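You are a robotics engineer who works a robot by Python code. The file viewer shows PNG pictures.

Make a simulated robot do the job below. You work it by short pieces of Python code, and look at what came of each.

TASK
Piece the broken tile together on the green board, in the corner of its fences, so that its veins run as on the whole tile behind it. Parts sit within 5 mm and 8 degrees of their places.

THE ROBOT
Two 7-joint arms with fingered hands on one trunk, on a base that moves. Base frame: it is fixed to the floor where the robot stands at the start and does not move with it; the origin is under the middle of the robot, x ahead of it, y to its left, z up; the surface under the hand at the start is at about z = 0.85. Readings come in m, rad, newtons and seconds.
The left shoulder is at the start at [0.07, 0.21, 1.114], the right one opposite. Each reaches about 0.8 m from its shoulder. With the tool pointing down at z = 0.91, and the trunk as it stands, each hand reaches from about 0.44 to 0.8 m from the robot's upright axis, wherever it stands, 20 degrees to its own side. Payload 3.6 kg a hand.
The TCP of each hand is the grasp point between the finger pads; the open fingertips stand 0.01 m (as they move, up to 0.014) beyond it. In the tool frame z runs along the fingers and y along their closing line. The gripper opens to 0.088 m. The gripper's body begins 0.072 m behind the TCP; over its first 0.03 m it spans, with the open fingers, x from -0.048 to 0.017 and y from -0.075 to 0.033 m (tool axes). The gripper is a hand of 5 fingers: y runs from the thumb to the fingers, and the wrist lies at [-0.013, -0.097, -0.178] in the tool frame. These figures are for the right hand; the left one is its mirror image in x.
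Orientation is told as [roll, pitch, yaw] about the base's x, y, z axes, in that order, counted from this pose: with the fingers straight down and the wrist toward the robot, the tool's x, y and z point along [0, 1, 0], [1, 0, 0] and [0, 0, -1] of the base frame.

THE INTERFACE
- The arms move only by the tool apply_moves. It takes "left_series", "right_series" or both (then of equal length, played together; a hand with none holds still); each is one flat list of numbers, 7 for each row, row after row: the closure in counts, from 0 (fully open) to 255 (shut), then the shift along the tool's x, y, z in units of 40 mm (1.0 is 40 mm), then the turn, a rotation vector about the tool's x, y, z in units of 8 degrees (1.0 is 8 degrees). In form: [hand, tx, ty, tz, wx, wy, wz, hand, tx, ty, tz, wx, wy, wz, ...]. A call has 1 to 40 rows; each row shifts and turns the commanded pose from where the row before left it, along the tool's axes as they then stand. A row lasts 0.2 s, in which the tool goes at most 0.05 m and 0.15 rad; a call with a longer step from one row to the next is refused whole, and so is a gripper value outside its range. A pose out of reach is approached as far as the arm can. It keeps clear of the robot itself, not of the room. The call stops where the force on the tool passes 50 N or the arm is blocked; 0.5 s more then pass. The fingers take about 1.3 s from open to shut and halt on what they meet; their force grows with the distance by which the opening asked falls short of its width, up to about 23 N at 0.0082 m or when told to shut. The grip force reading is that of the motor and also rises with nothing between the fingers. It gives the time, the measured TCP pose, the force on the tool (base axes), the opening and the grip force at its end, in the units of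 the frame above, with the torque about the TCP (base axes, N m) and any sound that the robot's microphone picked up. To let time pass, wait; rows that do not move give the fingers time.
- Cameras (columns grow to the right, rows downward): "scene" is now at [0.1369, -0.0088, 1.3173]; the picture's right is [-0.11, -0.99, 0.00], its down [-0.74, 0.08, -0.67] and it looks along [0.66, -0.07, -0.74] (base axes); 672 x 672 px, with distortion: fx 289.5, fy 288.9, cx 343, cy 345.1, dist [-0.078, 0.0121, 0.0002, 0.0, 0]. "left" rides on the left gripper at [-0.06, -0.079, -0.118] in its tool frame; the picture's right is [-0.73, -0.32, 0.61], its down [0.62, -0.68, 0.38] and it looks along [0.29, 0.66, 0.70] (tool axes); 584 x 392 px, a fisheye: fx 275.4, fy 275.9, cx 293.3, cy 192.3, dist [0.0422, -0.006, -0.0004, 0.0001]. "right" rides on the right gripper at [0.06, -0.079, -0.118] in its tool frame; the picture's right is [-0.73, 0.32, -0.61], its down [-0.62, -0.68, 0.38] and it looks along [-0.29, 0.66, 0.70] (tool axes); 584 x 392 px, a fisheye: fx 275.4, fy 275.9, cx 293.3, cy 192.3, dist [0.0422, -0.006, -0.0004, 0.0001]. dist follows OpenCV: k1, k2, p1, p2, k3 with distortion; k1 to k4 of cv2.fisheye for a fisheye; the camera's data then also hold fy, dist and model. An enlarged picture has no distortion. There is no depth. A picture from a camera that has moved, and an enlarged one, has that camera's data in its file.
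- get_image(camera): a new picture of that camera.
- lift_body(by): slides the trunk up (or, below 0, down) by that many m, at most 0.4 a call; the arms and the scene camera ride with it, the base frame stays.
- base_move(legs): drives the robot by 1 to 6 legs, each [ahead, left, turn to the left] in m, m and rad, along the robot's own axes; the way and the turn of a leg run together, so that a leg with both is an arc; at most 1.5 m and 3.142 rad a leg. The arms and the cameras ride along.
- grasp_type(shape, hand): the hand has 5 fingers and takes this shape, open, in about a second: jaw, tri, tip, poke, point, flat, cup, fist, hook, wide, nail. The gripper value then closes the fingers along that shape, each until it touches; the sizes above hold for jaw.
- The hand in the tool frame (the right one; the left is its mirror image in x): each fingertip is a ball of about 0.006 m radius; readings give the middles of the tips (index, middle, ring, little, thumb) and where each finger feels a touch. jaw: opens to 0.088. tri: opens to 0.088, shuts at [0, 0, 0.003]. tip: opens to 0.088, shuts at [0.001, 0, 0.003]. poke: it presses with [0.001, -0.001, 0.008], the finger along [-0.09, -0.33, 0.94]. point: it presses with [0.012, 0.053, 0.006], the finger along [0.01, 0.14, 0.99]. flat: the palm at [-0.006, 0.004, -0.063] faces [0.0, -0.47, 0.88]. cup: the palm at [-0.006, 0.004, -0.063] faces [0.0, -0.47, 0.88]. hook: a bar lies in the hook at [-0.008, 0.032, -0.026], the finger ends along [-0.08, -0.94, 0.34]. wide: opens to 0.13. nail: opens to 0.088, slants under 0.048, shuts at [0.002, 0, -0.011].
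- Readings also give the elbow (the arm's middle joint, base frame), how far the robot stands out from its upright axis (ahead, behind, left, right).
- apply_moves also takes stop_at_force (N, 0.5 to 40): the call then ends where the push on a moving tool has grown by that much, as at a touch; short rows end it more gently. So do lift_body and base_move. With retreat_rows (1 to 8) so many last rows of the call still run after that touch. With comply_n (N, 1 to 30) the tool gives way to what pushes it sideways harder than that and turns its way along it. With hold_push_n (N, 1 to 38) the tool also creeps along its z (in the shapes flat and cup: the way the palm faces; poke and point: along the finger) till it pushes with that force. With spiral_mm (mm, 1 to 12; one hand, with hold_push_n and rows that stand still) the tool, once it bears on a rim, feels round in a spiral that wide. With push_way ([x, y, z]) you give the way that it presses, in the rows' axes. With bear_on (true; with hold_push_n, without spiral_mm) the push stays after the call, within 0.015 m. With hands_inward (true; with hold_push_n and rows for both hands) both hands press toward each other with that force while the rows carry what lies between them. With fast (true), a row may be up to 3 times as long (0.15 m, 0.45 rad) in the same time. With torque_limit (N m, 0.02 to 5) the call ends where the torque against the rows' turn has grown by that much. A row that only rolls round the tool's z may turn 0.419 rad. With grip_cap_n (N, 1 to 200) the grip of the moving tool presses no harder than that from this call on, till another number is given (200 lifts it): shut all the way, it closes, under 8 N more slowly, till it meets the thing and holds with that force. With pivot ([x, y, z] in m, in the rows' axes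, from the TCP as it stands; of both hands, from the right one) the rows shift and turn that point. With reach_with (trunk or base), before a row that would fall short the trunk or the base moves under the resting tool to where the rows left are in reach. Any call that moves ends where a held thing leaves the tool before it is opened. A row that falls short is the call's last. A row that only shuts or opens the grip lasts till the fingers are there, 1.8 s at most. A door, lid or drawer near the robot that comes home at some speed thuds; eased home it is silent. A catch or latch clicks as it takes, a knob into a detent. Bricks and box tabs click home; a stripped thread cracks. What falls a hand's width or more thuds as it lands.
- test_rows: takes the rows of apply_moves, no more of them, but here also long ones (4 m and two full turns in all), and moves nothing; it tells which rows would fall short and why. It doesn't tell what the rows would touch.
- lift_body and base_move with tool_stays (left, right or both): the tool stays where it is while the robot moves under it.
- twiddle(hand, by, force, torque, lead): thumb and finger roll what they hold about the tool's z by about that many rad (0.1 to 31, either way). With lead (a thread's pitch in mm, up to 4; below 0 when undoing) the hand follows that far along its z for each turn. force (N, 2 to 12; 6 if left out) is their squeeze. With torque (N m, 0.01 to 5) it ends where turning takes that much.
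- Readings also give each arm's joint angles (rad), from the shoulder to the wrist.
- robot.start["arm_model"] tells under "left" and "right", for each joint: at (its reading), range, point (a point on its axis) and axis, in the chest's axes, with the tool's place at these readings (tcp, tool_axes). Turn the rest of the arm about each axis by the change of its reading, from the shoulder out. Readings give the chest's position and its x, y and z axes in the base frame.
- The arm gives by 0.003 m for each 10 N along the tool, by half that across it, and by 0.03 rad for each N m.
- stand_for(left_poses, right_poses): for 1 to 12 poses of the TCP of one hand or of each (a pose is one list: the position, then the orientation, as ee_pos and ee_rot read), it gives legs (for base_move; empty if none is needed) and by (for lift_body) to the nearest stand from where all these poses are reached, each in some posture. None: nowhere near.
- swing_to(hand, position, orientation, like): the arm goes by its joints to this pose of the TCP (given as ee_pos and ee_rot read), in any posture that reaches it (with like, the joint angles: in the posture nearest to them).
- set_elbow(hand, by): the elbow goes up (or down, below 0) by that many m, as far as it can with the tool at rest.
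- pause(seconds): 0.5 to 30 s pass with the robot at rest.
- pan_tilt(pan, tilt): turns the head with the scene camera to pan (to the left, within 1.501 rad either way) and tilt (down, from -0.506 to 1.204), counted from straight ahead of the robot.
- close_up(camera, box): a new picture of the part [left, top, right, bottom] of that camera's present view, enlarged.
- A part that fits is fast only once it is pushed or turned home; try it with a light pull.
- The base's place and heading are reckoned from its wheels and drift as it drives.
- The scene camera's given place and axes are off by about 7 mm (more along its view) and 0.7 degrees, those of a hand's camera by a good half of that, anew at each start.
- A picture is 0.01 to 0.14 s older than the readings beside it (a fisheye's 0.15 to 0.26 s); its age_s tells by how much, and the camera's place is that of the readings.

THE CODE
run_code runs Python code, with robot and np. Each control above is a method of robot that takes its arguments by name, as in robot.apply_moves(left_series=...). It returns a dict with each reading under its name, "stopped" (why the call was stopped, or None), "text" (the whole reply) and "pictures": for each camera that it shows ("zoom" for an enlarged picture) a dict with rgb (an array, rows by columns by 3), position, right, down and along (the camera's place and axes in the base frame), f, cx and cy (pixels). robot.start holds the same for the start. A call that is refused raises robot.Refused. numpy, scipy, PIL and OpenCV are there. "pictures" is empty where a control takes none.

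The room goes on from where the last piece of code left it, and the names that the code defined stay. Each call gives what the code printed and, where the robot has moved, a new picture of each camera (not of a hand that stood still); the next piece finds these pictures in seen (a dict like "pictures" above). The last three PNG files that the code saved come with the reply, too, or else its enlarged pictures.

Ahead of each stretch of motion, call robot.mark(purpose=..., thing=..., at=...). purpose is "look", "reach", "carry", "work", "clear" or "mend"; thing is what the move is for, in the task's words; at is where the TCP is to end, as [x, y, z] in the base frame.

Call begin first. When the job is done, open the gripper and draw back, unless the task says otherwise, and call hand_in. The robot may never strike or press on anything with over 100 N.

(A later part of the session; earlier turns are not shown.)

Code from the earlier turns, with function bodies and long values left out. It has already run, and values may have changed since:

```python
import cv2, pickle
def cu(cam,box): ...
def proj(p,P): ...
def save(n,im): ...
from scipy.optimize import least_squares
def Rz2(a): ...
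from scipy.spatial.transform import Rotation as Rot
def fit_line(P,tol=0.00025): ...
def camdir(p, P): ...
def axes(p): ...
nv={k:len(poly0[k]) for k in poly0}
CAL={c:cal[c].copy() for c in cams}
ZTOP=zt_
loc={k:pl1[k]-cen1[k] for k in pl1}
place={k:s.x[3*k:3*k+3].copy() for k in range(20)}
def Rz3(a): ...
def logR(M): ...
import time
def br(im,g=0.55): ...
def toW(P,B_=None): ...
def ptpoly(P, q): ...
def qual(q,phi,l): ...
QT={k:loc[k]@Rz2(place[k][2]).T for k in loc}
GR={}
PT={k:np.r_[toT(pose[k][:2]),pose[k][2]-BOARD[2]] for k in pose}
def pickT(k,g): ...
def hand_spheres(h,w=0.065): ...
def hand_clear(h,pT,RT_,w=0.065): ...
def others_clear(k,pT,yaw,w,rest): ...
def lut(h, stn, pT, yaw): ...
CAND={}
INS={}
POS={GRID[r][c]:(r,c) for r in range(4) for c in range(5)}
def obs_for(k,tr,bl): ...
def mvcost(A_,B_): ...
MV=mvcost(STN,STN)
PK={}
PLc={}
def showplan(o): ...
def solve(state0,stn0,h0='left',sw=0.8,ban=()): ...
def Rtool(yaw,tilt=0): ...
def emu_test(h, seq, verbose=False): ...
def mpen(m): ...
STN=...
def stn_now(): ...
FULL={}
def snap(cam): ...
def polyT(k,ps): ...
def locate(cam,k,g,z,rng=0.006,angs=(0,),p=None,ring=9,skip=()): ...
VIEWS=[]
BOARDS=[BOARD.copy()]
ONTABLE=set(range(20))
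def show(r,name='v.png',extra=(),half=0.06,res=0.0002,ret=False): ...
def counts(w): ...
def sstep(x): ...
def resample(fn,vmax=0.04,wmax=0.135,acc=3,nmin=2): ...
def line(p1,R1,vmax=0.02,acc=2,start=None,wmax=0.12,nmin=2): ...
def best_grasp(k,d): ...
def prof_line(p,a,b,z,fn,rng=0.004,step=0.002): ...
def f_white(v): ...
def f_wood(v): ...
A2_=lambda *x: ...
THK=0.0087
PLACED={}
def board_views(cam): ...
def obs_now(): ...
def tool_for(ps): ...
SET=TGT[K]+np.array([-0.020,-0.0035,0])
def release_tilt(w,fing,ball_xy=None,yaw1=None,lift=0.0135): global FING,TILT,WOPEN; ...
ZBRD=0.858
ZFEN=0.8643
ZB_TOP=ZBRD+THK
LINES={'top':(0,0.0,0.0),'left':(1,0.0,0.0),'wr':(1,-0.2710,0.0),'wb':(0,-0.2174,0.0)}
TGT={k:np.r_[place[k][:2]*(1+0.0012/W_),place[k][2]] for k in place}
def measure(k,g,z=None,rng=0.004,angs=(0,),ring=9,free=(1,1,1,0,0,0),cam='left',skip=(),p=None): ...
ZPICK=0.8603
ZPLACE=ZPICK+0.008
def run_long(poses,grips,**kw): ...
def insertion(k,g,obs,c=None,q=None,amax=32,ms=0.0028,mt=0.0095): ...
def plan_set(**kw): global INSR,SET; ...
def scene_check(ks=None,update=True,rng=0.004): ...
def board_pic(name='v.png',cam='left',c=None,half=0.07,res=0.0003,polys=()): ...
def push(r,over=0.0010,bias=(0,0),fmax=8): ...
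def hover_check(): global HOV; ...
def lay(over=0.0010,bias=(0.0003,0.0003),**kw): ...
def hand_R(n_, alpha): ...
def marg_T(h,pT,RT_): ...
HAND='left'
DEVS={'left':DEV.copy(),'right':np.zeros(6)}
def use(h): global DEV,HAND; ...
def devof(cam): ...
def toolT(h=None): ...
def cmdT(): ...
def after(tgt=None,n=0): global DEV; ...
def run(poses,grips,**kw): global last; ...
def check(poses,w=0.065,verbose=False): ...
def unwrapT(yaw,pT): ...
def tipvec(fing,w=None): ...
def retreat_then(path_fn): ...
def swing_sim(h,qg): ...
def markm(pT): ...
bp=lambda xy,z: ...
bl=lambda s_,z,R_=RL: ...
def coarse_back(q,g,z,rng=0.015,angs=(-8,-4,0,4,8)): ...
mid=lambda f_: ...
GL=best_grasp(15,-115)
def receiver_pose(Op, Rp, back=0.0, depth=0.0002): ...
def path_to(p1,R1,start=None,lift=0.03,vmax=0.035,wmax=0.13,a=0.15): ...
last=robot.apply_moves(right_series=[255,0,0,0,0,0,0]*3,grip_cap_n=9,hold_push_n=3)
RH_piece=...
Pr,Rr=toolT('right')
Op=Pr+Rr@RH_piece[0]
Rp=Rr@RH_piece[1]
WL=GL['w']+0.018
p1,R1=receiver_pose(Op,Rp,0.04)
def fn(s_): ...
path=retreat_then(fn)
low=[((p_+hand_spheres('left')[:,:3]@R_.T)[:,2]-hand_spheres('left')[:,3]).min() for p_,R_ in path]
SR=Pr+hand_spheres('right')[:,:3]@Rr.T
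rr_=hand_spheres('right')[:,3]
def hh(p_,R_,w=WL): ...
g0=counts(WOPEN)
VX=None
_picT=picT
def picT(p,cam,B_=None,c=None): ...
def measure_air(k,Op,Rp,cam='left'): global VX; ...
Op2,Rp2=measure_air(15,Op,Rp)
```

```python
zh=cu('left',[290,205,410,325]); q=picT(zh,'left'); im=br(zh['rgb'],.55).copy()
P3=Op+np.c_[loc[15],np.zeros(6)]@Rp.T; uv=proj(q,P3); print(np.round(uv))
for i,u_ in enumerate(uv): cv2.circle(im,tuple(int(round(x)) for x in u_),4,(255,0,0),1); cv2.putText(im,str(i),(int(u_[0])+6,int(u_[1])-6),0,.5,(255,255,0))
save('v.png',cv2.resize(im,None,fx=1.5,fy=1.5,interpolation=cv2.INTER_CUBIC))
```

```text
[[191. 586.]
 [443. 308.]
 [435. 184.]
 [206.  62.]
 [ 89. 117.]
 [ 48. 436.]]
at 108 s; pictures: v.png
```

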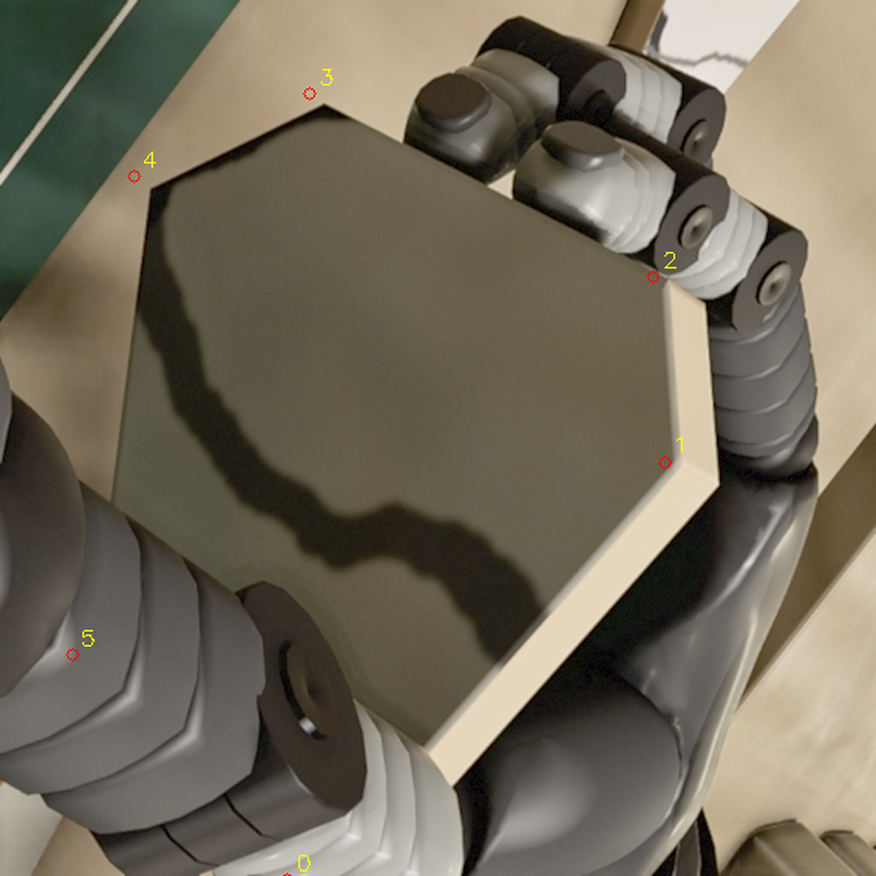

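```python
obs_c={1:(679,459),2:(668,279),3:(325,103),4:(150,188)}; obs_e={0:(428,744),4:(111,500)}
def f(x):
    R_=Rp@Rot.from_rotvec(x[3:]).as_matrix(); uv=(proj(q,Op+Rp@x[:3]+np.c_[loc[15],np.zeros(6)]@R_.T)+.5)*1.5-.5; r=[]
    for i,o_ in obs_c.items(): r+=list((uv[i]-o_)/2.5)
    for e,o_ in obs_e.items(): t=uv[e+1]-uv[e]; t/=np.linalg.norm(t); r.append((o_-uv[e])@[t[1],-t[0]]/2.5)
    return np.r_[r,x[:3]/0.0025,x[3:]/0.02]
s=least_squares(f,np.zeros(6),x_scale=.001); print(np.round(s.x[:3]*1000,1),np.round(np.degrees(s.x[3:]),1),np.round(s.fun,1),np.round(np.sqrt(np.diag(np.linalg.inv(s.jac.T@s.jac)))[:3]*1000,1))
Op2=Op+Rp@s.x[:3]; Rp2=Rp@Rot.from_rotvec(s.x[3:]).as_matrix()
p2,R2=receiver_pose(Op2,Rp2,0.0,depth=0.0007); pa,_=receiver_pose(Op2,Rp2,0.018)
ps=line(pa,R2,vmax=0.008,acc=1.2)+[(pa+(p2-pa)*f_,R2) for f_ in (0.3,0.6,0.85,1)]
if check(ps):
    markm(p2); run(ps,counts(WL),stop_at_force=3); print(last.get('right_touch'),last['right_ft_force'])
    save('a.png',br(cu('left',[230,150,400,320])['rgb'],.55)); save('b.png',br(cu('scene',[360,330,430,400])['rgb'],.6)); save('c.png',br(cu('right',[170,140,370,340])['rgb'],.6))
```

```text
[-0.5 -0.1 -2.7] [1.  0.3 0.7] [ 0.3  0.5 -0.4 -0.3 -0.2  0.1  0.  -0.6  0.1 -0.  -0.2 -0.  -1.1  0.9
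  0.2  0.6] [0.5 0.3 1.1]
t 110.4 n8 | err mm [-1.   1.7 -0.7] mrad [1 6 1] | F [-0.5, 0.0, 0.4] gap 0.0809 grip 0.1 touch []
[[0.0073, 0.0298, 0.0029], [-0.0077, 0.029, 0.0027], None, None, [-0.0016, -0.0327, 0.0019]] [0.3, -0.6, -0.6]
at 110 s; pictures: scene, left, a.png, b.png, c.png
```

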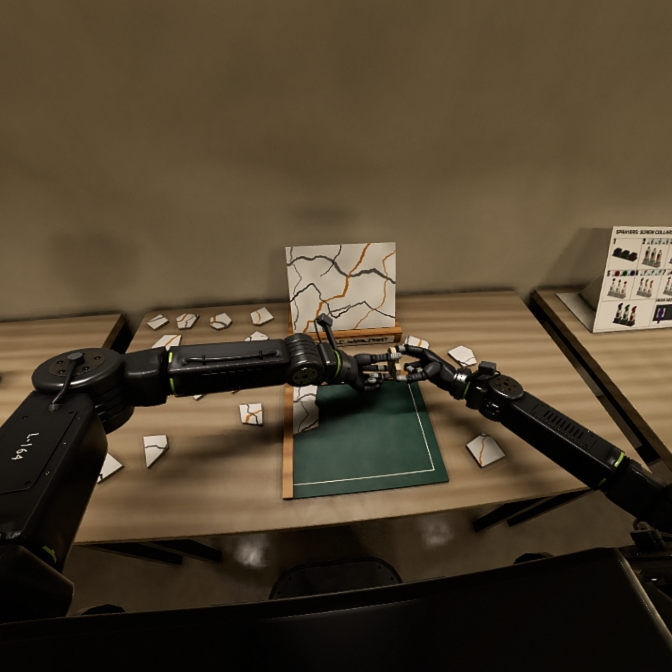

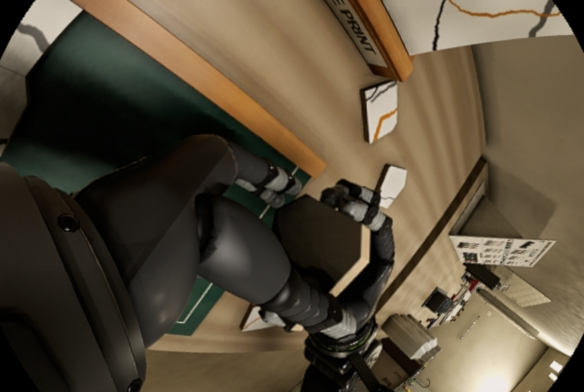

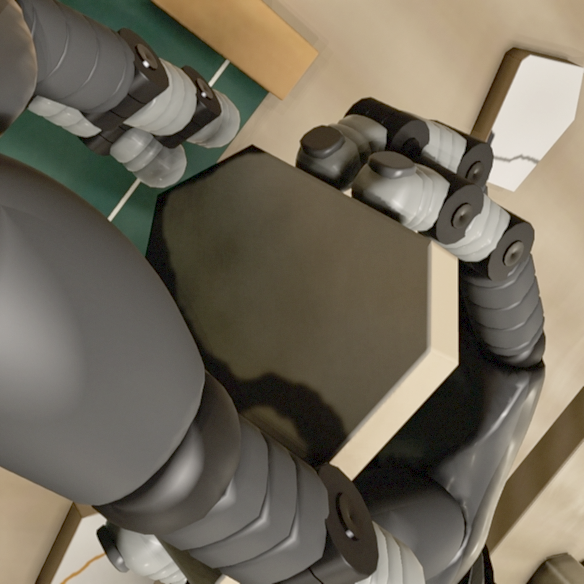

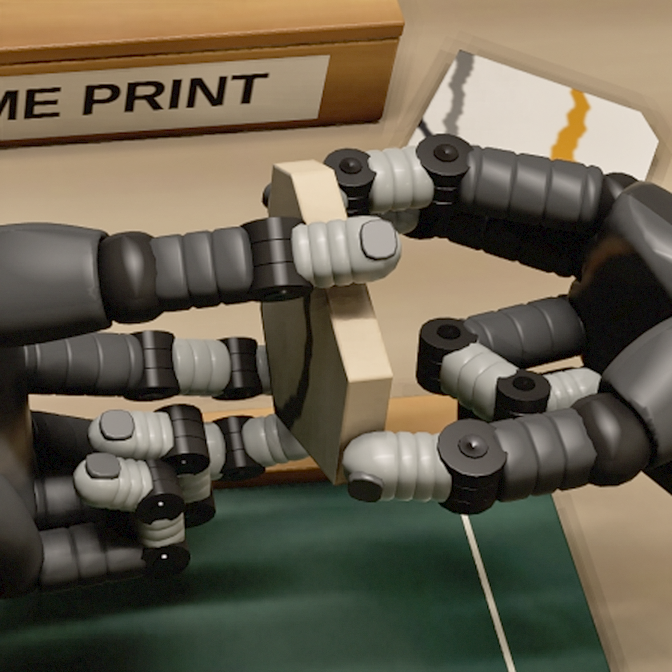

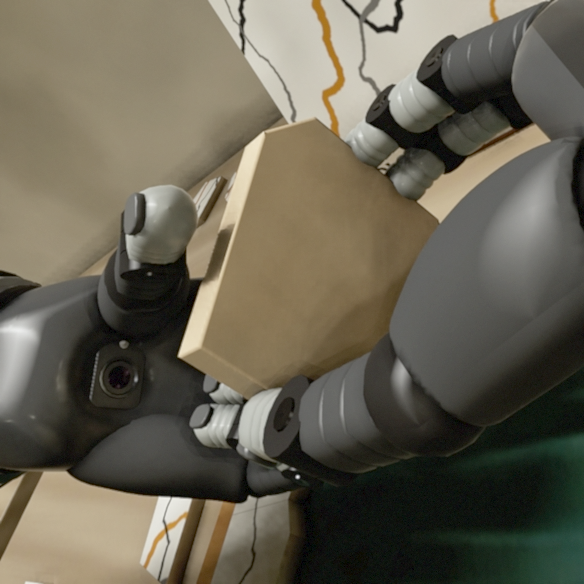

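```python
zh=cu('left',[230,150,400,320]); q=picT(zh,'left')
obs_c={1:(430,345),2:(432,241),3:(254,146),4:(158,195)}; obs_e={0:(329,463),4:(147,252)}
def f(x):
    R_=Rp2@Rot.from_rotvec(x[3:]).as_matrix(); uv=proj(q,Op2+Rp2@x[:3]+np.c_[loc[15],np.zeros(6)]@R_.T); r=[]
    for i,o_ in obs_c.items(): r+=list((uv[i]-o_)/1.8)
    for e,o_ in obs_e.items(): t=uv[e+1]-uv[e]; t/=np.linalg.norm(t); r.append((o_-uv[e])@[t[1],-t[0]]/1.8)
    return np.r_[r,x[:3]/0.002,x[3:]/0.015]
s=least_squares(f,np.zeros(6),x_scale=.001); print(np.round(s.x[:3]*1000,1),np.round(np.degrees(s.x[3:]),1),np.round(s.fun,1))
Op3=Op2+Rp2@s.x[:3]; Rp3=Rp2@Rot.from_rotvec(s.x[3:]).as_matrix(); p3,R3=receiver_pose(Op3,Rp3,0.0,depth=0.0002); P,Rm=toolT(); e=Rm.T@(p3-P); print('wanted shift in tool axes',np.round(e*1000,1),np.round(np.degrees(logR(Rm.T@R3)),1))
if np.abs(e).max()<0.004:
    run([(p3,Rm)],counts(GL['w']+0.008))
    last=robot.apply_moves(left_series=[255,0,0,0,0,0,0],grip_cap_n=8); after(); print(last.get('left_touch'),last['left_fingertips'],last.get('right_touch'),last['right_ft_force'],last['right_gripper_force'])
    save('a.png',br(cu('left',[230,150,400,320])['rgb'],.55)); save('b.png',br(cu('scene',[360,330,430,400])['rgb'],.6))
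```

```text
[2.2 0.2 1.9] [-0.2 -0.3 -0.3] [ 1.1  0.9 -0.2 -0.6 -0.6  0.   0.3  0.4 -1.  -0.4  1.1  0.1  0.9 -0.3
 -0.3 -0.3]
wanted shift in tool axes [ 0.8  0.6 -0.7] [-0.2  0.1  0.6]
t 111.2 n1 | err mm [ 0.6 -0.7  0.8] mrad [-1  0  0] | F [0.6, 0.3, -0.2] gap 0.0745 grip 5.4 touch []
t 112.3 n0 |  | F [0.4, 0.5, -0.5] gap 0.0638 grip 0.0 touch []
{'left_mean force': [0.44, -0.09, 0.37], 'right_mean force': [0.3, 0.0, -0.68]}
None [[-0.0072, 0.0334, 0.003], [0.0072, 0.0366, 0.0029], [0.0207, -0.0058, -0.0458], [0.0312, -0.0073, -0.0513], [-0.001, -0.0421, 0.0025]] [[0.0064, 0.0304, 0.0024], [-0.007, 0.0304, 0.0029], None, None, [0.0007, -0.0337, 0.0023]] [-0.9, 0.3, -1.2] 8.9
at 113 s; pictures: scene, left, a.png, b.png
```

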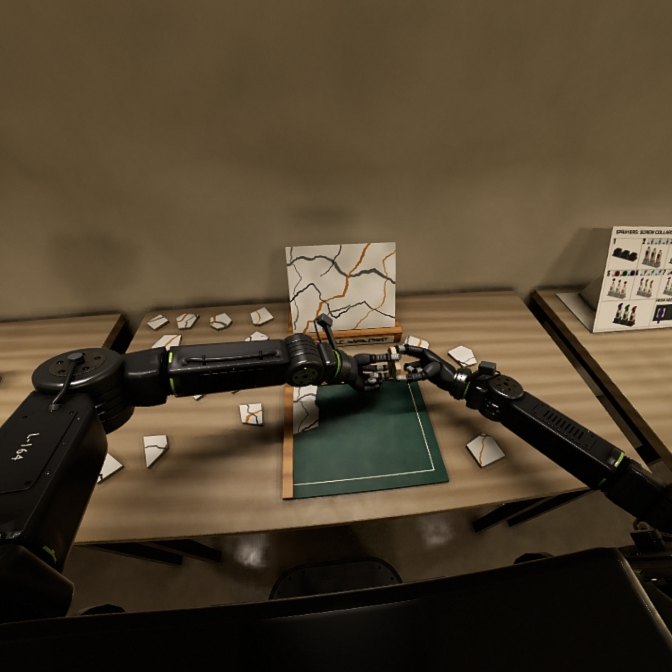

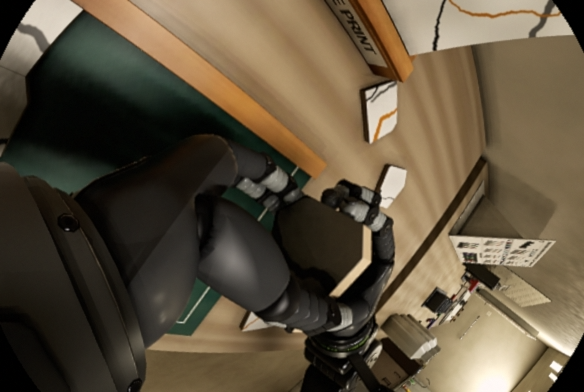

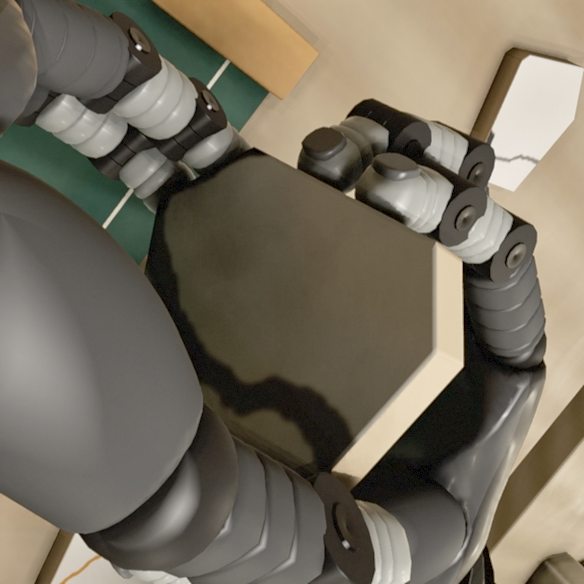

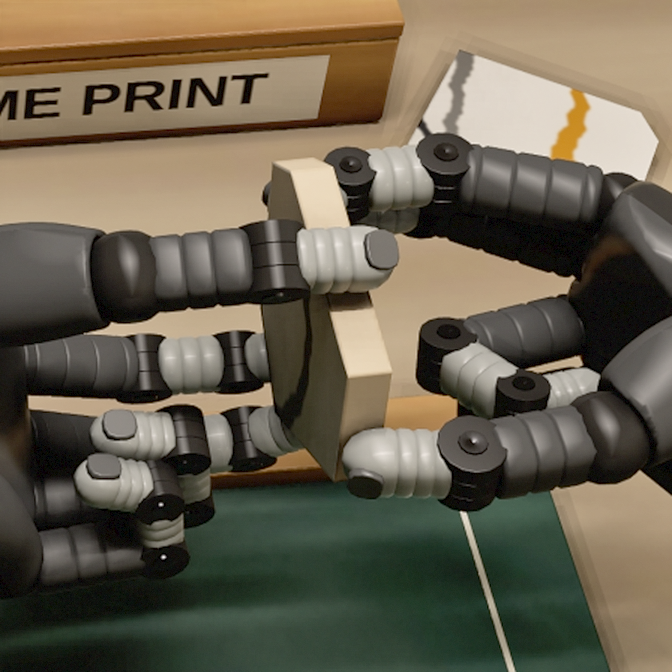

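```python
last=robot.apply_moves(left_series=[255,0,0,0,0,0,0]*3,grip_cap_n=9); after(); print(last.get('left_touch'),last['left_fingertips'],last.get('right_touch'),last['right_ft_force'],last['right_gripper_force'])
save('a.png',br(cu('left',[230,150,400,320])['rgb'],.55)); save('b.png',br(cu('scene',[360,330,430,400])['rgb'],.6))
```

```text
t 113.6 n0 |  | F [0.7, -1.2, 0.6] gap 0.0600 grip 8.7 touch [0, 1, 4]
{'left_mean force': [0.27, -0.68, 0.11], 'right_mean force': [-0.29, 0.78, -0.62]}
[[-0.006, 0.028, 0.0035], [0.0056, 0.0306, 0.0028], None, None, [-0.0002, -0.0344, 0.0038]] [[-0.007, 0.0317, 0.0043], [0.0069, 0.0348, 0.0026], [0.0208, -0.0061, -0.0518], [0.0292, -0.0069, -0.0576], [-0.0013, -0.0387, 0.0028]] [[0.0069, 0.0297, 0.0028], [-0.0074, 0.0298, 0.003], None, None, [0.0002, -0.0337, 0.0027]] [-1.1, 0.6, 0.0] 9.0
at 114 s; pictures: scene, left, a.png, b.png
```

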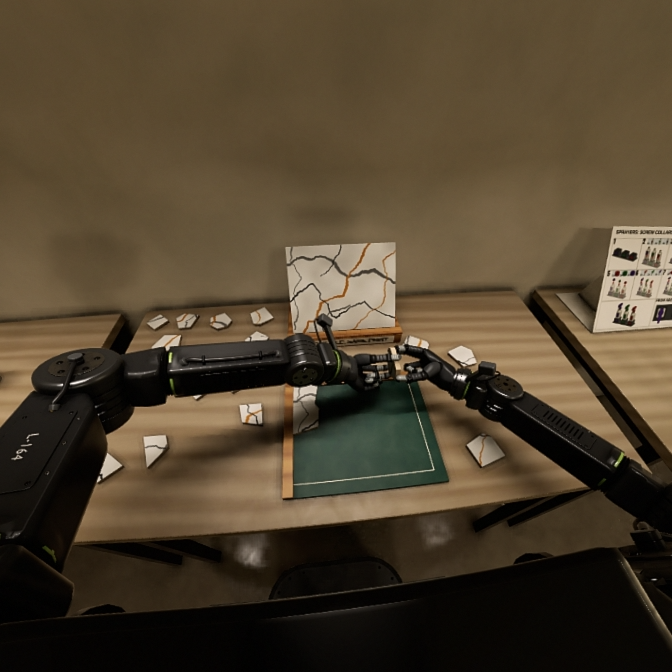

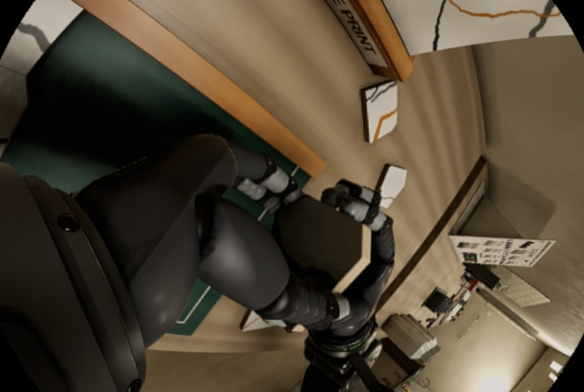

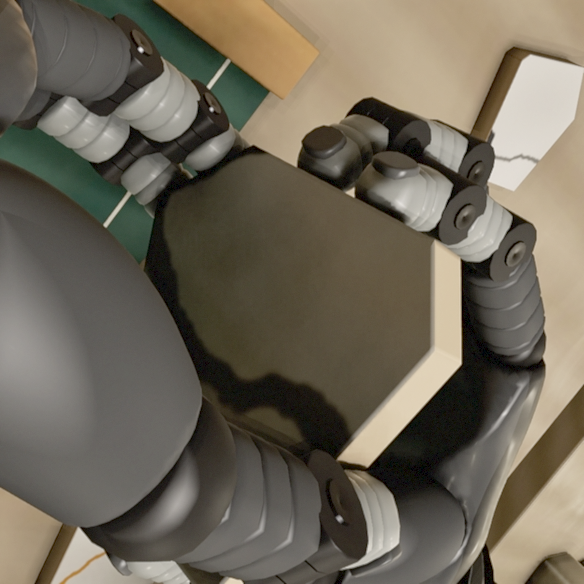

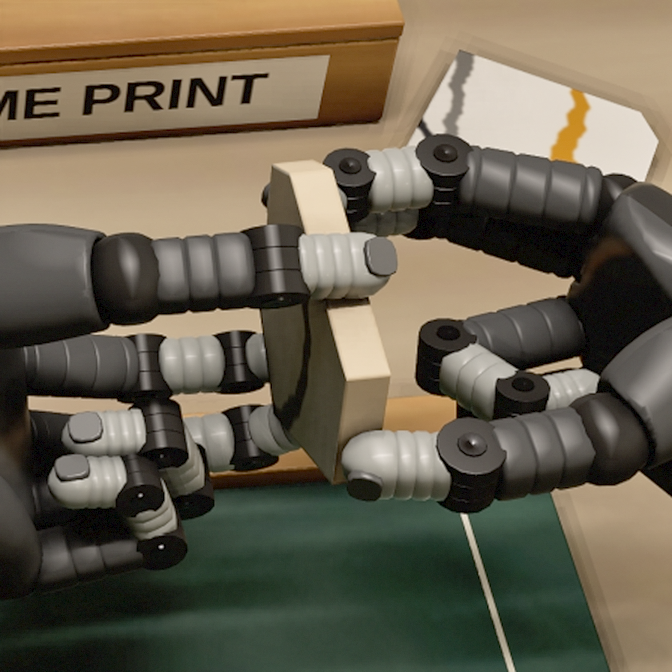

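```python
def recand(ks):
    for k in ks:
        GR[k]={}
        for d in range(-180,180,5):
            gs=[g for g in (qual(QT[k],np.radians(d),l) for l in (-.006,-.004,-.002,0,.002,.004,.006)) if g]; g=min(gs,key=lambda g:g['q'])
            if g['q']<22 and g['w']<0.072: GR[k][d]=g
        for h in ('left','right'):
            L_=[]
            for d,g in GR[k].items():
                if g['q']>20.5: continue
                p,y=pickT(k,g); c1=hand_clear(h,np.r_[p,ZPICK],Rtool(y),g['w']+.012); c2=others_clear(k,p,y,g['w']+.012,ONTABLE)
                c3=hand_clear(h,np.r_[place[k][:2]+g['c'],0.868],Rtool(g['phi']))
                if min(c1,c3)>0.003 and c2>0.001: L_.append((d,p,y,c1,c2))
            CAND[k,h]=L_
        r_,c_=POS[k]
        for tr in (0,1):
            for bl in (0,1):
                if (tr and (r_==0 or c_==4)) or (bl and (c_==0 or r_==3)): continue
                ob=obs_for(k,tr,bl)
                for d in sorted({c[0] for h in ('left','right') for c in CAND[k,h]}): INS[k,tr,bl,d]=insertion(k,GR[k][d],ob)
t=time.time(); recand(sorted(ONTABLE)); print(time.time()-t)
for k in sorted(ONTABLE): print(k,' '.join('%d:q%d,w%d'%(d,g['q'],g['w']*1000) for d,g in GR[k].items() if g['q']<=min(GR[k].get(dd,{'q':99})['q'] for dd in ((d+185)%360-180,(d+175)%360-180))))
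```

```text
52.77379608154297
0 -180:q1,w44 -90:q0,w45 0:q1,w44 90:q0,w45
1 -125:q17,w60 -90:q20,w55 -30:q21,w62 -10:q9,w58 10:q21,w61 55:q18,w60 90:q20,w55 170:q9,w58
2 -175:q5,w57 -145:q20,w62 -115:q18,w62 -75:q15,w53 -60:q10,w53 5:q5,w57 45:q4,w64 95:q14,w56 115:q9,w53
3 -180:q1,w58 -95:q9,w53 0:q1,w58 85:q9,w53
4 -170:q10,w59 -145:q21,w65 -95:q17,w66 10:q10,w59 85:q17,w66 110:q21,w71
6 -180:q3,w47 -85:q14,w53 -55:q15,w59 0:q3,w47 65:q21,w63 95:q14,w53
7 -180:q14,w59 -95:q11,w61 -30:q18,w68 0:q14,w59 85:q11,w61
8 -180:q3,w50 -85:q4,w54 0:q3,w50 95:q4,w54
9 -175:q19,w50 -95:q5,w63 5:q19,w50 85:q5,w63 150:q18,w64
10 -180:q3,w60 -90:q0,w47 0:q3,w60 90:q0,w47
12 -180:q1,w50 -100:q11,w61 0:q1,w50 80:q11,w61
13 -180:q0,w44 0:q0,w44
14 -85:q5,w45 -10:q6,w46 95:q5,w45 170:q6,w46
16 -175:q3,w62 -85:q1,w49 5:q3,w62 95:q1,w49
17 -180:q14,w56 -150:q16,w59 -85:q5,w60 0:q14,w56 25:q15,w59 95:q5,w60 150:q16,w66
18 -80:q10,w49 -5:q9,w48 100:q10,w49 175:q9,w48
19 -175:q4,w54 -90:q1,w60 5:q4,w54 90:q1,w60
at 114 s; pictures: none, as the robot has not moved
```

```python
def make_stn():
    global STN
    s_=stn_now()
    STN=np.array([(X,Y,np.radians(hd),dz) for X in (-.525,-.57,-.62) for Y in np.arange(-.14,.20,.04) for hd in (-52,-44.5,-37,-29.5,-22,-14.5,-7,0,8,15.5,30) for dz in (0,.05,.1,.15,.2)]+[(*s_[:3],dz) for dz in (0,.05,.1,.15,.2)])
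    return (*s_[:3],round(s_[3]/.05)*.05)
def prep():
    global MV
    MV=mvcost(STN,STN)
    for (k,h),L_ in CAND.items():
        if k not in ONTABLE: continue
        for d,p,y,c1,c2 in L_:
            PK[k,h,d]=mpen(lut(h,STN,p,y))+(0.5 if c1<0.008 else 0)+0.08*max(GR[k][d]['w']*1000-60,0); PLc[k,h,d]=mpen(lut(h,STN,place[k][:2]+GR[k][d]['c'],np.radians(d)))
def mpen(m): return np.where(m<0.08,1e3,np.clip(0.2-m,0,1)*4).astype(np.float32)
s0=make_stn(); prep()
planA=solve((2,1,0,0),s0,sw=0.5); showplan(planA)
planB=solve((2,1,0,0),s0,ban=[(k,'right') for k in range(20)]); showplan(planB)
```

```text
cost 18.778206
6 left place 0 pick -38 q3 (-0.521 -0.06 0 0.1)  m 0.24 0.25
17 right place -180 pick -78 q14 (-0.521 -0.06 0 0.1)  m 0.16 0.17
18 right place 175 pick 14 q9 (-0.521 -0.06 0 0.1)  m 0.55 0.31
14 left place -85 pick -81 q5 (-0.521 -0.06 0 0.1)  m 0.66 0.52
13 left place -170 pick -56 q10 (-0.521 -0.06 0 0.1) -> (-0.525 0.02 -37 0.1) m 0.58 0.19
4 left place 10 pick 5 q10 (-0.525 0.02 -37 0.1)  m 0.49 0.16
1 left place 55 pick 57 q18 (-0.525 0.02 -37 0.1)  m 0.18 0.09
2 left place -175 pick 23 q5 (-0.525 0.02 -37 0.1)  m 0.49 0.26
16 left place 95 pick -32 q1 (-0.525 0.02 -37 0.1) -> (-0.525 0.02 -37 0.2) m 0.20 0.09
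8 left place 0 pick -141 q3 (-0.525 0.02 -37 0.2)  m 0.22 0.25
9 left place -175 pick 15 q19 (-0.525 0.02 -37 0.2)  m 0.27 0.25
7 left place -95 pick 14 q11 (-0.525 0.02 -37 0.2)  m 0.42 0.65
12 left place -180 pick -33 q1 (-0.525 0.02 -37 0.2)  m 0.23 0.46
10 left place 0 pick -98 q3 (-0.525 0.02 -37 0.0)  m 0.43 0.21
19 left place -90 pick -75 q1 (-0.525 0.02 -37 0.0)  m 0.51 0.21
3 left place -95 pick -63 q9 (-0.525 0.02 -37 0.0)  m 0.19 0.50
0 left place 0 pick 49 q1 (-0.525 0.02 -37 0.0)  m 0.23 0.21
cost 19.050278
6 left place 0 pick -38 q3 (-0.521 -0.06 0 0.1)  m 0.24 0.25
13 left place -175 pick -61 q5 (-0.521 -0.06 0 0.1) -> (-0.525 -0.06 -44 0.1) m 0.60 0.17
17 left place -150 pick -48 q16 (-0.525 -0.06 -44 0.1)  m 0.40 0.20
18 left place 170 pick 9 q10 (-0.525 -0.06 -44 0.1) -> (-0.525 0.02 -37 0.1) m 0.15 0.31
4 left place 10 pick 5 q10 (-0.525 0.02 -37 0.1)  m 0.49 0.16
14 left place -85 pick -81 q5 (-0.525 0.02 -37 0.1)  m 0.27 0.16
1 left place 55 pick 57 q18 (-0.525 0.02 -37 0.1)  m 0.18 0.09
2 left place -175 pick 23 q5 (-0.525 0.02 -37 0.1)  m 0.49 0.26
16 left place 95 pick -32 q1 (-0.525 0.02 -37 0.1) -> (-0.525 0.02 -37 0.2) m 0.20 0.09
8 left place 0 pick -141 q3 (-0.525 0.02 -37 0.2)  m 0.22 0.25
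9 left place -175 pick 15 q19 (-0.525 0.02 -37 0.2)  m 0.27 0.25
7 left place -95 pick 14 q11 (-0.525 0.02 -37 0.2)  m 0.42 0.65
12 left place -180 pick -33 q1 (-0.525 0.02 -37 0.2)  m 0.23 0.46
10 left place 0 pick -98 q3 (-0.525 0.02 -37 0.0)  m 0.43 0.21
19 left place -90 pick -75 q1 (-0.525 0.02 -37 0.0)  m 0.51 0.21
3 left place -95 pick -63 q9 (-0.525 0.02 -37 0.0)  m 0.19 0.50
0 left place 0 pick 49 q1 (-0.525 0.02 -37 0.0)  m 0.23 0.21
at 114 s; pictures: none, as the robot has not moved
```

```python
P,Rm=toolT(); 
Lp=(Rm.T@(Op3-P),Rm.T@Rp3)
use('right'); snap('right'); DEV=np.zeros(6); P,Rm=toolT()
ps=[(P,Rm)]+[(P-Rm[:,2]*d,Rm) for d in (0.0,0.003,0.010,0.022,0.038,0.052,0.06)]
robot.mark(purpose='clear',thing='overturned piece of the broken tile',at=[float(x) for x in toW(ps[-1][0])])
if check(ps):
    run(ps,counts(0.080)); print(last.get('left_touch'),last['left_finger_gap'],last['left_gripper_force'])
def options(k,sa=None,sb=None,qmax=21,ds=None,test=True,mmin=0.03,h=None):
    h=h or HAND; sa=stn_now() if sa is None else np.array(sa,float); sb=sa if sb is None else np.array(sb,float); obs=obs_now(); o=[]
    for d in (GR[k] if ds is None else ds):
        if d in GR[k] and GR[k][d]['q']>qmax: continue
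        g=GR[k].get(d) or best_grasp(k,d); p,y=pickT(k,g)
        cl=lambda s_:np.array([[*s_[:3],np.clip(s_[3],0,.2)]])
        m=(lut(h,cl(sa),p,y)[0],lut(h,cl(sb),TGT[k][:2]+g['c'],g['phi'])[0])
        if min(m)<mmin: continue
        g=best_grasp(k,d); p,y=pickT(k,g); ins=insertion(k,g,obs,c=TGT[k][:2])
        if not ins: continue
        c1=hand_clear(h,np.r_[p,ZPICK],Rtool(y),g['w']+.012); c2=others_clear(k,p,y,g['w']+.014,ONTABLE)
        if c1<0: continue
        q=TGT[k][:2]+g['c']; s_=q+ins['d']*ins['l']; tl=np.radians(11)*(1 if ins['fing'] else -1); ph=g['phi']
        seq=[(sa,np.r_[p,ZPICK+.04],y,0),(sa,np.r_[p,ZPICK],y,0),(sa,np.r_[p,ZPICK+.04],y,0),(sb,np.r_[s_,ZPLACE+.03],ph,0),(sb,np.r_[s_,ZPLACE],ph,0),(sb,np.r_[s_,ZPLACE+.006],ph,tl),(sb,np.r_[q,ZPLACE+.006],ph,tl),(sb,np.r_[q,ZPLACE+.035],ph,0)]
        ok=emu_test(h,seq) if test else (None,'')
        print('#%d %s place %d pick %d q%d w%d m %.2f %.2f clr %d %d | ins l%d dir%d an%d %s |'%(k,h[0],d,(np.degrees(y)+180)%360-180,g['q'],g['w']*1000,*m,c1*1000,c2*1000,ins['l']*1000,np.degrees(np.arctan2(ins['d'][1],ins['d'][0])),ins['an'],'F' if ins['fing'] else 'T'),ok[0],'' if ok[0] else str(ok[1])[:110])
options(17,mmin=0.0); options(18,qmax=12,test=False)
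save('v.png',br(cu('left',[230,150,400,320])['rgb'],.55))
```

```text
t 117.7 n8 | err mm [1.5 1.4 1.1] mrad [ 0  1 -1] | F [0.9, -0.3, 0.8] gap 0.0784 grip 0.0 touch []
[[-0.0056, 0.0282, 0.005], [0.0068, 0.0306, 0.0024], None, None, [0.0011, -0.0342, 0.0029]] 0.06 8.8
#17 r place -180 pick -78 q14 w56 m 0.15 0.17 clr 80 55 | ins l19 dir-147 an7 F | False ([3, 4, 5, 6, 7], 'row 8: the arm would meet the other arm; short by 0.074 m and 0.733 rad')
#17 r place -175 pick -73 q20 w56 m 0.18 0.15 clr 85 58 | ins l19 dir-147 an7 F | False ([3, 4, 5, 6, 7], 'row 8: the arm would meet the other arm; short by 0.077 m and 0.768 rad')
#17 r place -155 pick -53 q18 w57 m 0.28 0.08 clr 95 67 | ins l19 dir-147 an7 F | False ([3, 4, 5, 6, 7], 'row 7: the arm would meet the other arm; short by 0.087 m and 0.855 rad')
#17 r place -150 pick -48 q16 w59 m 0.32 0.06 clr 102 72 | ins l19 dir-147 an7 F | False ([3, 4, 5, 6, 7], 'row 7: the arm would meet the other arm; short by 0.092 m and 0.908 rad')
#17 r place -145 pick -43 q20 w59 m 0.36 0.04 clr 108 75 | ins l19 dir-147 an7 F | False ([3, 4, 5, 6, 7], 'row 7: the arm would meet the other arm; short by 0.095 m and 0.942 rad')
#17 r place 150 pick -108 q16 w66 m 0.02 0.38 clr 79 35 | ins l31 dir-175 an19 F | False ([3, 4, 5, 6, 7], 'row 8: the arm would meet the other arm; short by 0.052 m and 0.506 rad')
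#17 r place 155 pick -103 q18 w65 m 0.04 0.34 clr 74 35 | ins l31 dir-175 an19 F | False ([3, 4, 5, 6, 7], 'row 8: the arm would meet the other arm; short by 0.056 m and 0.541 rad')
#17 r place 175 pick -83 q19 w56 m 0.13 0.20 clr 77 52 | ins l19 dir-147 an7 F | False ([3, 4, 5, 6, 7], 'row 8: the arm would meet the other arm; short by 0.07 m and 0.698 rad')
#18 r place 100 pick -60 q10 w49 m 0.07 0.43 clr 193 55 | ins l18 dir-80 an10 T | None 
#18 r place 170 pick 9 q10 w48 m 0.51 0.34 clr 213 61 | ins l11 dir-165 an14 F | None 
#18 r place 175 pick 14 q9 w48 m 0.54 0.31 clr 212 61 | ins l11 dir-165 an14 F | None
at 118 s; pictures: scene, right, v.png
```

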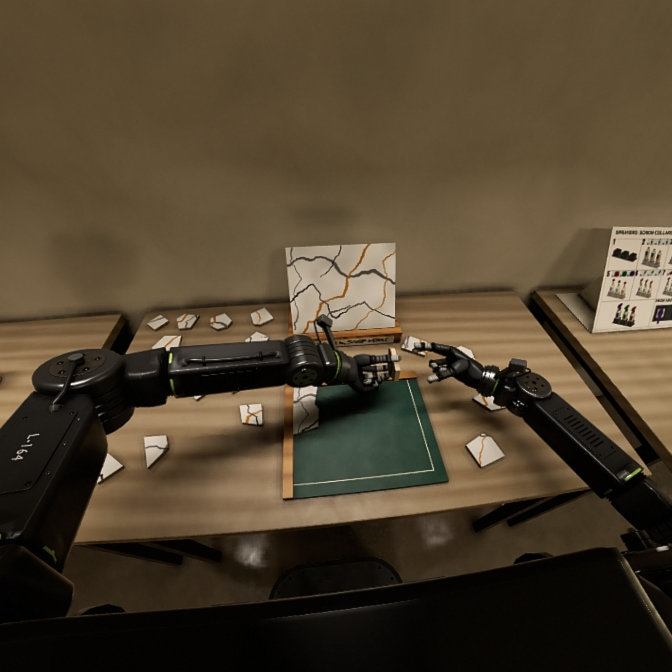

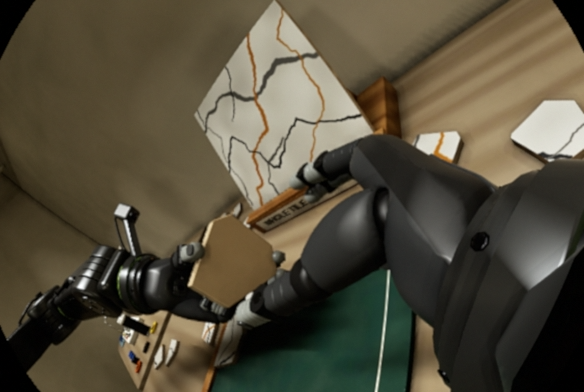

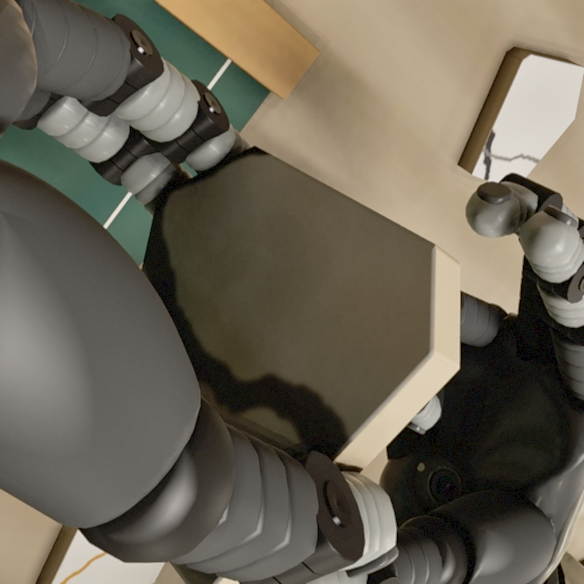

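```python
use('left'); snap('left'); DEV=np.zeros(6); K=15; G=GL
o_=Rtool(0)@Lp[0]; R_=Rtool(0)@Lp[1]; INH=dict(k=15,xy=o_[:2],th=np.arctan2(R_[1,0],R_[0,0]),dz=-o_[2]); print(INH,np.round(R_[2],3))
def board_lines(ps,zb,zf,W=0.269,Hh=0.215,rng=0.006):
    o={'top':[],'left':[],'wr':[],'wb':[]}; polys=[polyT(j,PLACED[j]) for j in PLACED]+EXTRA
    for p in ps:
        o['top'].append(prof_line(p,A2_(0,-.005),A2_(0,-.275),zf,f_wood,rng)); o['left'].append(prof_line(p,A2_(-.22,0),A2_(-.005,0),zf,f_wood,rng))
        o['wr'].append(prof_line(p,A2_(-.01,-W),A2_(-Hh+.008,-W),zb,f_white,rng)); o['wb'].append(prof_line(p,A2_(-Hh,-.008),A2_(-Hh,-W+.008),zb,f_white,rng))
    o={k:np.vstack(v) for k,v in o.items()}
    for n_ in o:
        for q in polys:
            if len(o[n_]): o[n_]=o[n_][ptpoly(o[n_],q)[0]>0.015]
    return o
EXTRA=[]
def localize(cam=None,maxd=0.36,board=True,nmax=6,add=False,verbose=True,placed=True,exclude=()):
    """refine the hand camera's pose from still things (shards on the table and on the board, lines of the board)"""
    global DEV
    cam=HAND; DEV=np.zeros(6); f=FULL[cam]; q0=picT(f,cam); ob=[]; vob=[]; used=[]
    ks=sorted(ONTABLE,key=lambda k:np.linalg.norm(PT[k][:2]-q0['position'][:2]))
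    for k in ks:
        if len(used)>=nmax or np.linalg.norm(np.r_[PT[k][:2],ZTOP]-q0['position'])>maxd: break
        r=locate(cam,k,PT[k],ZTOP,0.005)
        if r and r['sc']>0.3 and len(r['E'])>=3 and r['res']<0.8 and sum(v[1] for v in r['E'].values())>90:
            Q=polyT(k,PT[k]); used.append(k)
            for e,d in r['dirs'].items():
                a,b=Q[e],Q[(e+1)%nv[k]]; t=(b-a)/np.linalg.norm(b-a); nn=np.array([t[1],-t[0]]); ob+=[(x,ZTOP,nn,nn@a,1.) for x in d]; vob.append((k,e,d))
    if placed:
        n_=0
        for k in sorted(PLACED,key=lambda k:np.linalg.norm(PLACED[k][:2]-q0['position'][:2])):
            if k in exclude: continue
            if n_>=4 or np.linalg.norm(PLACED[k][:2]-q0['position'][:2])>0.2: break
            try: r=measure(k,PLACED[k],ring=0,rng=0.004,cam=cam)
            except Exception: r=None
            if r and r['ncc']>0.96 and np.linalg.norm((r['pose']-PLACED[k])[:2])<0.005 and abs(r['pose'][2]-PLACED[k][2])<0.025:
                used.append('p%d'%k); n_+=1; L=np.array([[.012,0],[-.006,.01],[-.006,-.01]]); A_=L@Rz2(r['pose'][2]).T+r['pose'][:2]; B_=L@Rz2(PLACED[k][2]).T+PLACED[k][:2]
                for x,b in zip(camdir(q0,np.c_[A_,[ZB_TOP]*3]),B_): ob+=[(x,ZB_TOP,np.eye(2)[i],b[i],2.5) for i in (0,1)]
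    if board and np.linalg.norm(q0['position']-[-.1,-.13,ZBRD])<0.42:
        ps=[picT(p,cam) for p in board_views(cam)]
        if ps:
          for n_,P in board_lines(ps,ZBRD,ZFEN,0.2708,0.2163,0.005).items():
            i=LINES[n_][0]; P=P[np.linalg.norm(P-q0['position'][:2],axis=1)<0.3]; fl=fit_line(P,0.0004)
            if fl is None or len(fl[2])<12 or abs(fl[1][i])>0.03: continue
            c,t,Q=fl; s=(Q-c)@t
            if np.ptp(s)<0.02: continue
            z=ZFEN if n_ in('top','left') else ZBRD; used.append(n_)
            ob+=[(x,z,np.eye(2)[i],LINES[n_][1],1. if n_[0]=='w' else 3.5) for x in camdir(q0,np.c_[[c+s.min()*t,c+s.max()*t],[z,z]])]
    if not ob: print('no landmarks'); return
    Dd=np.array([o[0] for o in ob]); zz=np.array([o[1] for o in ob]); NN=np.array([o[2] for o in ob]); cc_=np.array([o[3] for o in ob]); ww=np.array([o[4] for o in ob])
    def fr(x):
        q=picT(f,cam,c=CAL[cam]+x); d=Dd@axes(q).T; t=(zz-q['position'][2])/d[:,2]; P=q['position']+d*t[:,None]
        return np.r_[((P[:,:2]*NN).sum(1)-cc_)/((0.00012+0.0006*t)*ww),x/np.r_[[.0012]*3,[.002]*3]]
    s=least_squares(fr,np.zeros(6),loss='soft_l1',x_scale=.001); DEV=s.x
    if add and vob: VIEWS.append((cam,len(BOARDS)-1,f['position'],axes(f),vob))
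    if verbose: print('loc',*used,'dev',np.round(DEV[:3]*1000,1),'rms %.2f'%np.sqrt(np.mean(s.fun[:-6]**2)),'z %.4f'%toolT()[0][2])
_measure=measure
def measure(k,g,z=None,rng=0.004,angs=(0,),ring=9,free=(1,1,1,0,0,0),cam=None,skip=(),p=None): return _measure(k,g,z,rng,angs,ring,free,cam or HAND,skip,p)
_bp=board_pic
def board_pic(name='v.png',cam=None,**kw): return _bp(name,cam or HAND,**kw)
scene_check(); plan_set(); p,y=tool_for(SET); pz=np.r_[p,ZB_TOP+INH['dz']+0.02]; R1=Rtool(y); P,Rm=toolT(); w=logR(R1@Rm.T); print(np.degrees(w),pz)
def fn(s):
    u=sstep(s); c=np.array([pz[0],pz[1],P[2]-0.005]); return (1-u)**2*P+2*u*(1-u)*c+u*u*pz,Rot.from_rotvec(w*sstep(s/0.85)).as_matrix()@Rm
path=resample(fn,0.025,0.12)
print(np.round([((p_+hand_spheres('left')[:,:3]@R_.T)[:,2]-hand_spheres('left')[:,3]).min() for p_,R_ in path],3))
if check(path,verbose=True):
    markm(pz); run_long(path,255); ok=hover_check(); print(ok); board_pic(polys=obs_now())
```

```text
{'k': 15, 'xy': array([-0.00346777,  0.00164301]), 'th': np.float64(0.9936574064454188), 'dz': np.float64(-0.0006445146711372081)} [ 0.005 -0.002  1.   ]
scene: 11:(0.4 -0.1 0.0) 5:(0.1 -0.4 0.0)
set-down 21 mm towards -118 deg, 11 off normal, fingers pushes
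[  7.32960941 124.47372685 122.97396053] [-0.04754175 -0.09834637  0.88605549]
[0.91  0.91  0.91  0.91  0.91  0.91  0.909 0.91  0.91  0.911 0.912 0.912
 0.912 0.912 0.911 0.911 0.911 0.911 0.91  0.91  0.909 0.908 0.906 0.904
 0.901 0.897 0.892 0.882 0.876]
check n=29 clear 133 mm row 8, 9, 10, 11, 12, 13, 14, 15, 16, 17, 18, 19, 20, 21, 22, 23, 24, 25, 26, 27, 28 (row 8: joint 6, 7 at its end (1 is at the shoulder); short by 0.004 m and 0.07 rad; another posture of the arm reaches the last pose; with reach_with the robot looks for a place from which the rows are in reach)
at 118 s; pictures: scene, 835_zoom.png, 836_zoom.png
```

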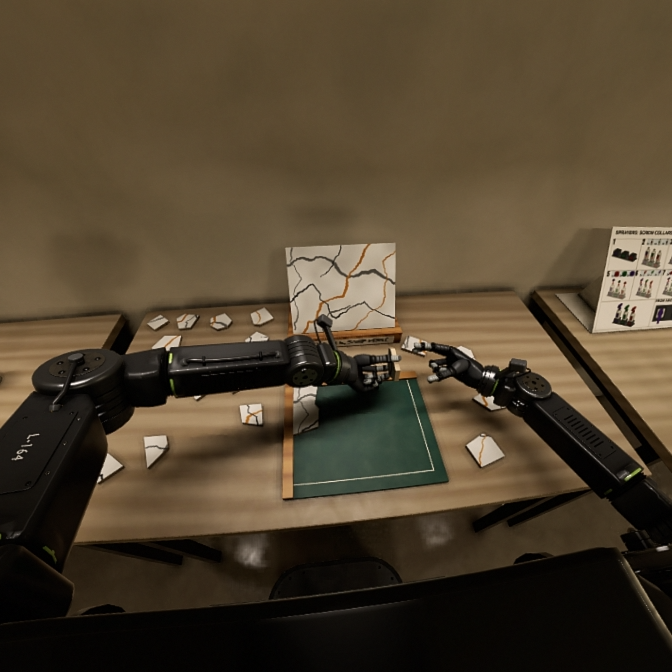

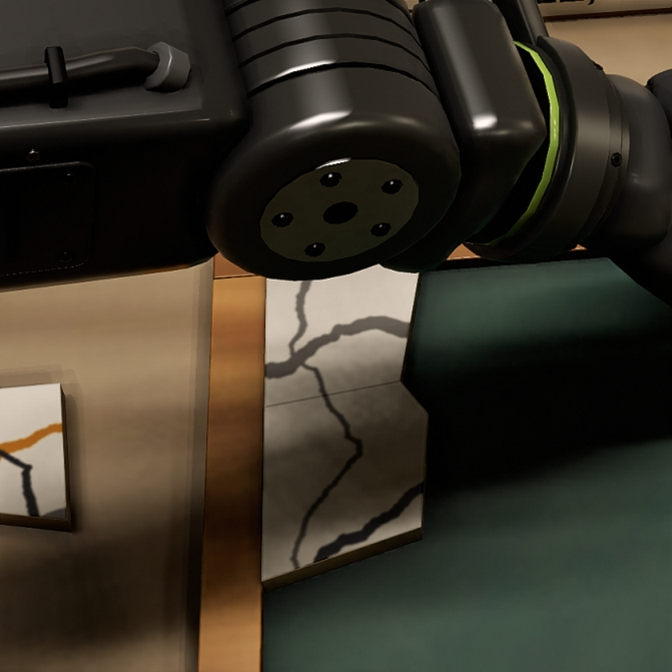

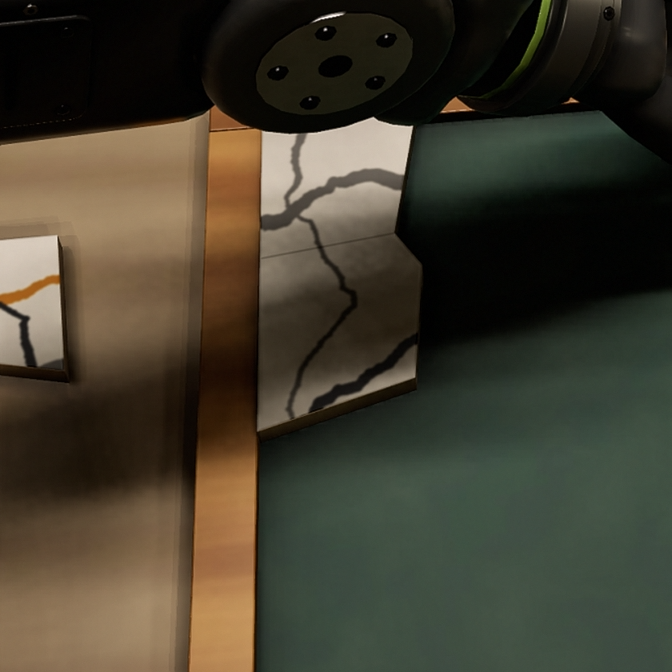

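```python
w=w*(1-2*np.pi/np.linalg.norm(w)); path=resample(fn,0.025,0.12)
print(np.round([((p_+hand_spheres('left')[:,:3]@R_.T)[:,2]-hand_spheres('left')[:,3]).min() for p_,R_ in path],3))
print(np.round([min((p_+R_@(Lp[0]+Lp[1]@np.r_[v,-THK]))[2] for v in loc[15]) for p_,R_ in path],3))
if check(path,verbose=True):
    markm(pz); run_long(path,255); ok=hover_check(); print(ok); board_pic(polys=obs_now())
else: save('v.png',np.zeros((8,8,3),np.uint8))
```

```text
[0.91  0.91  0.911 0.912 0.913 0.915 0.916 0.918 0.918 0.918 0.919 0.92
 0.921 0.923 0.925 0.927 0.927 0.926 0.926 0.924 0.923 0.921 0.917 0.913
 0.909 0.904 0.899 0.893 0.882 0.876]
[0.93  0.93  0.93  0.931 0.931 0.931 0.932 0.932 0.932 0.93  0.927 0.924
 0.921 0.919 0.917 0.915 0.913 0.911 0.91  0.908 0.907 0.906 0.905 0.903
 0.902 0.9   0.897 0.893 0.884 0.878]
check n=30 clear 99 mm reach ok
t 124.2 n30 | err mm [ 0.9  0.3 -2.7] mrad [-3 -3 -6] | F [0.9, -0.1, -0.4] gap 0.0591 grip 9.2 touch [0, 1, 4]
loc p5 left wr wb dev [-1.   0.2 -1.8] rms 0.34 z 0.8852
held #15 [-41.9 -90. ] -58.3 ncc 0.99 dz 4.5 edges [2] diff mm/deg 0.8 5.0 -0.6
tilt [6.1 0. ]
neighbours vs record: 5:(-0.1 -0.1 0.0) 11:(0.0 -0.2 -0.3)
False
at 124 s; pictures: scene, left, v.png
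```

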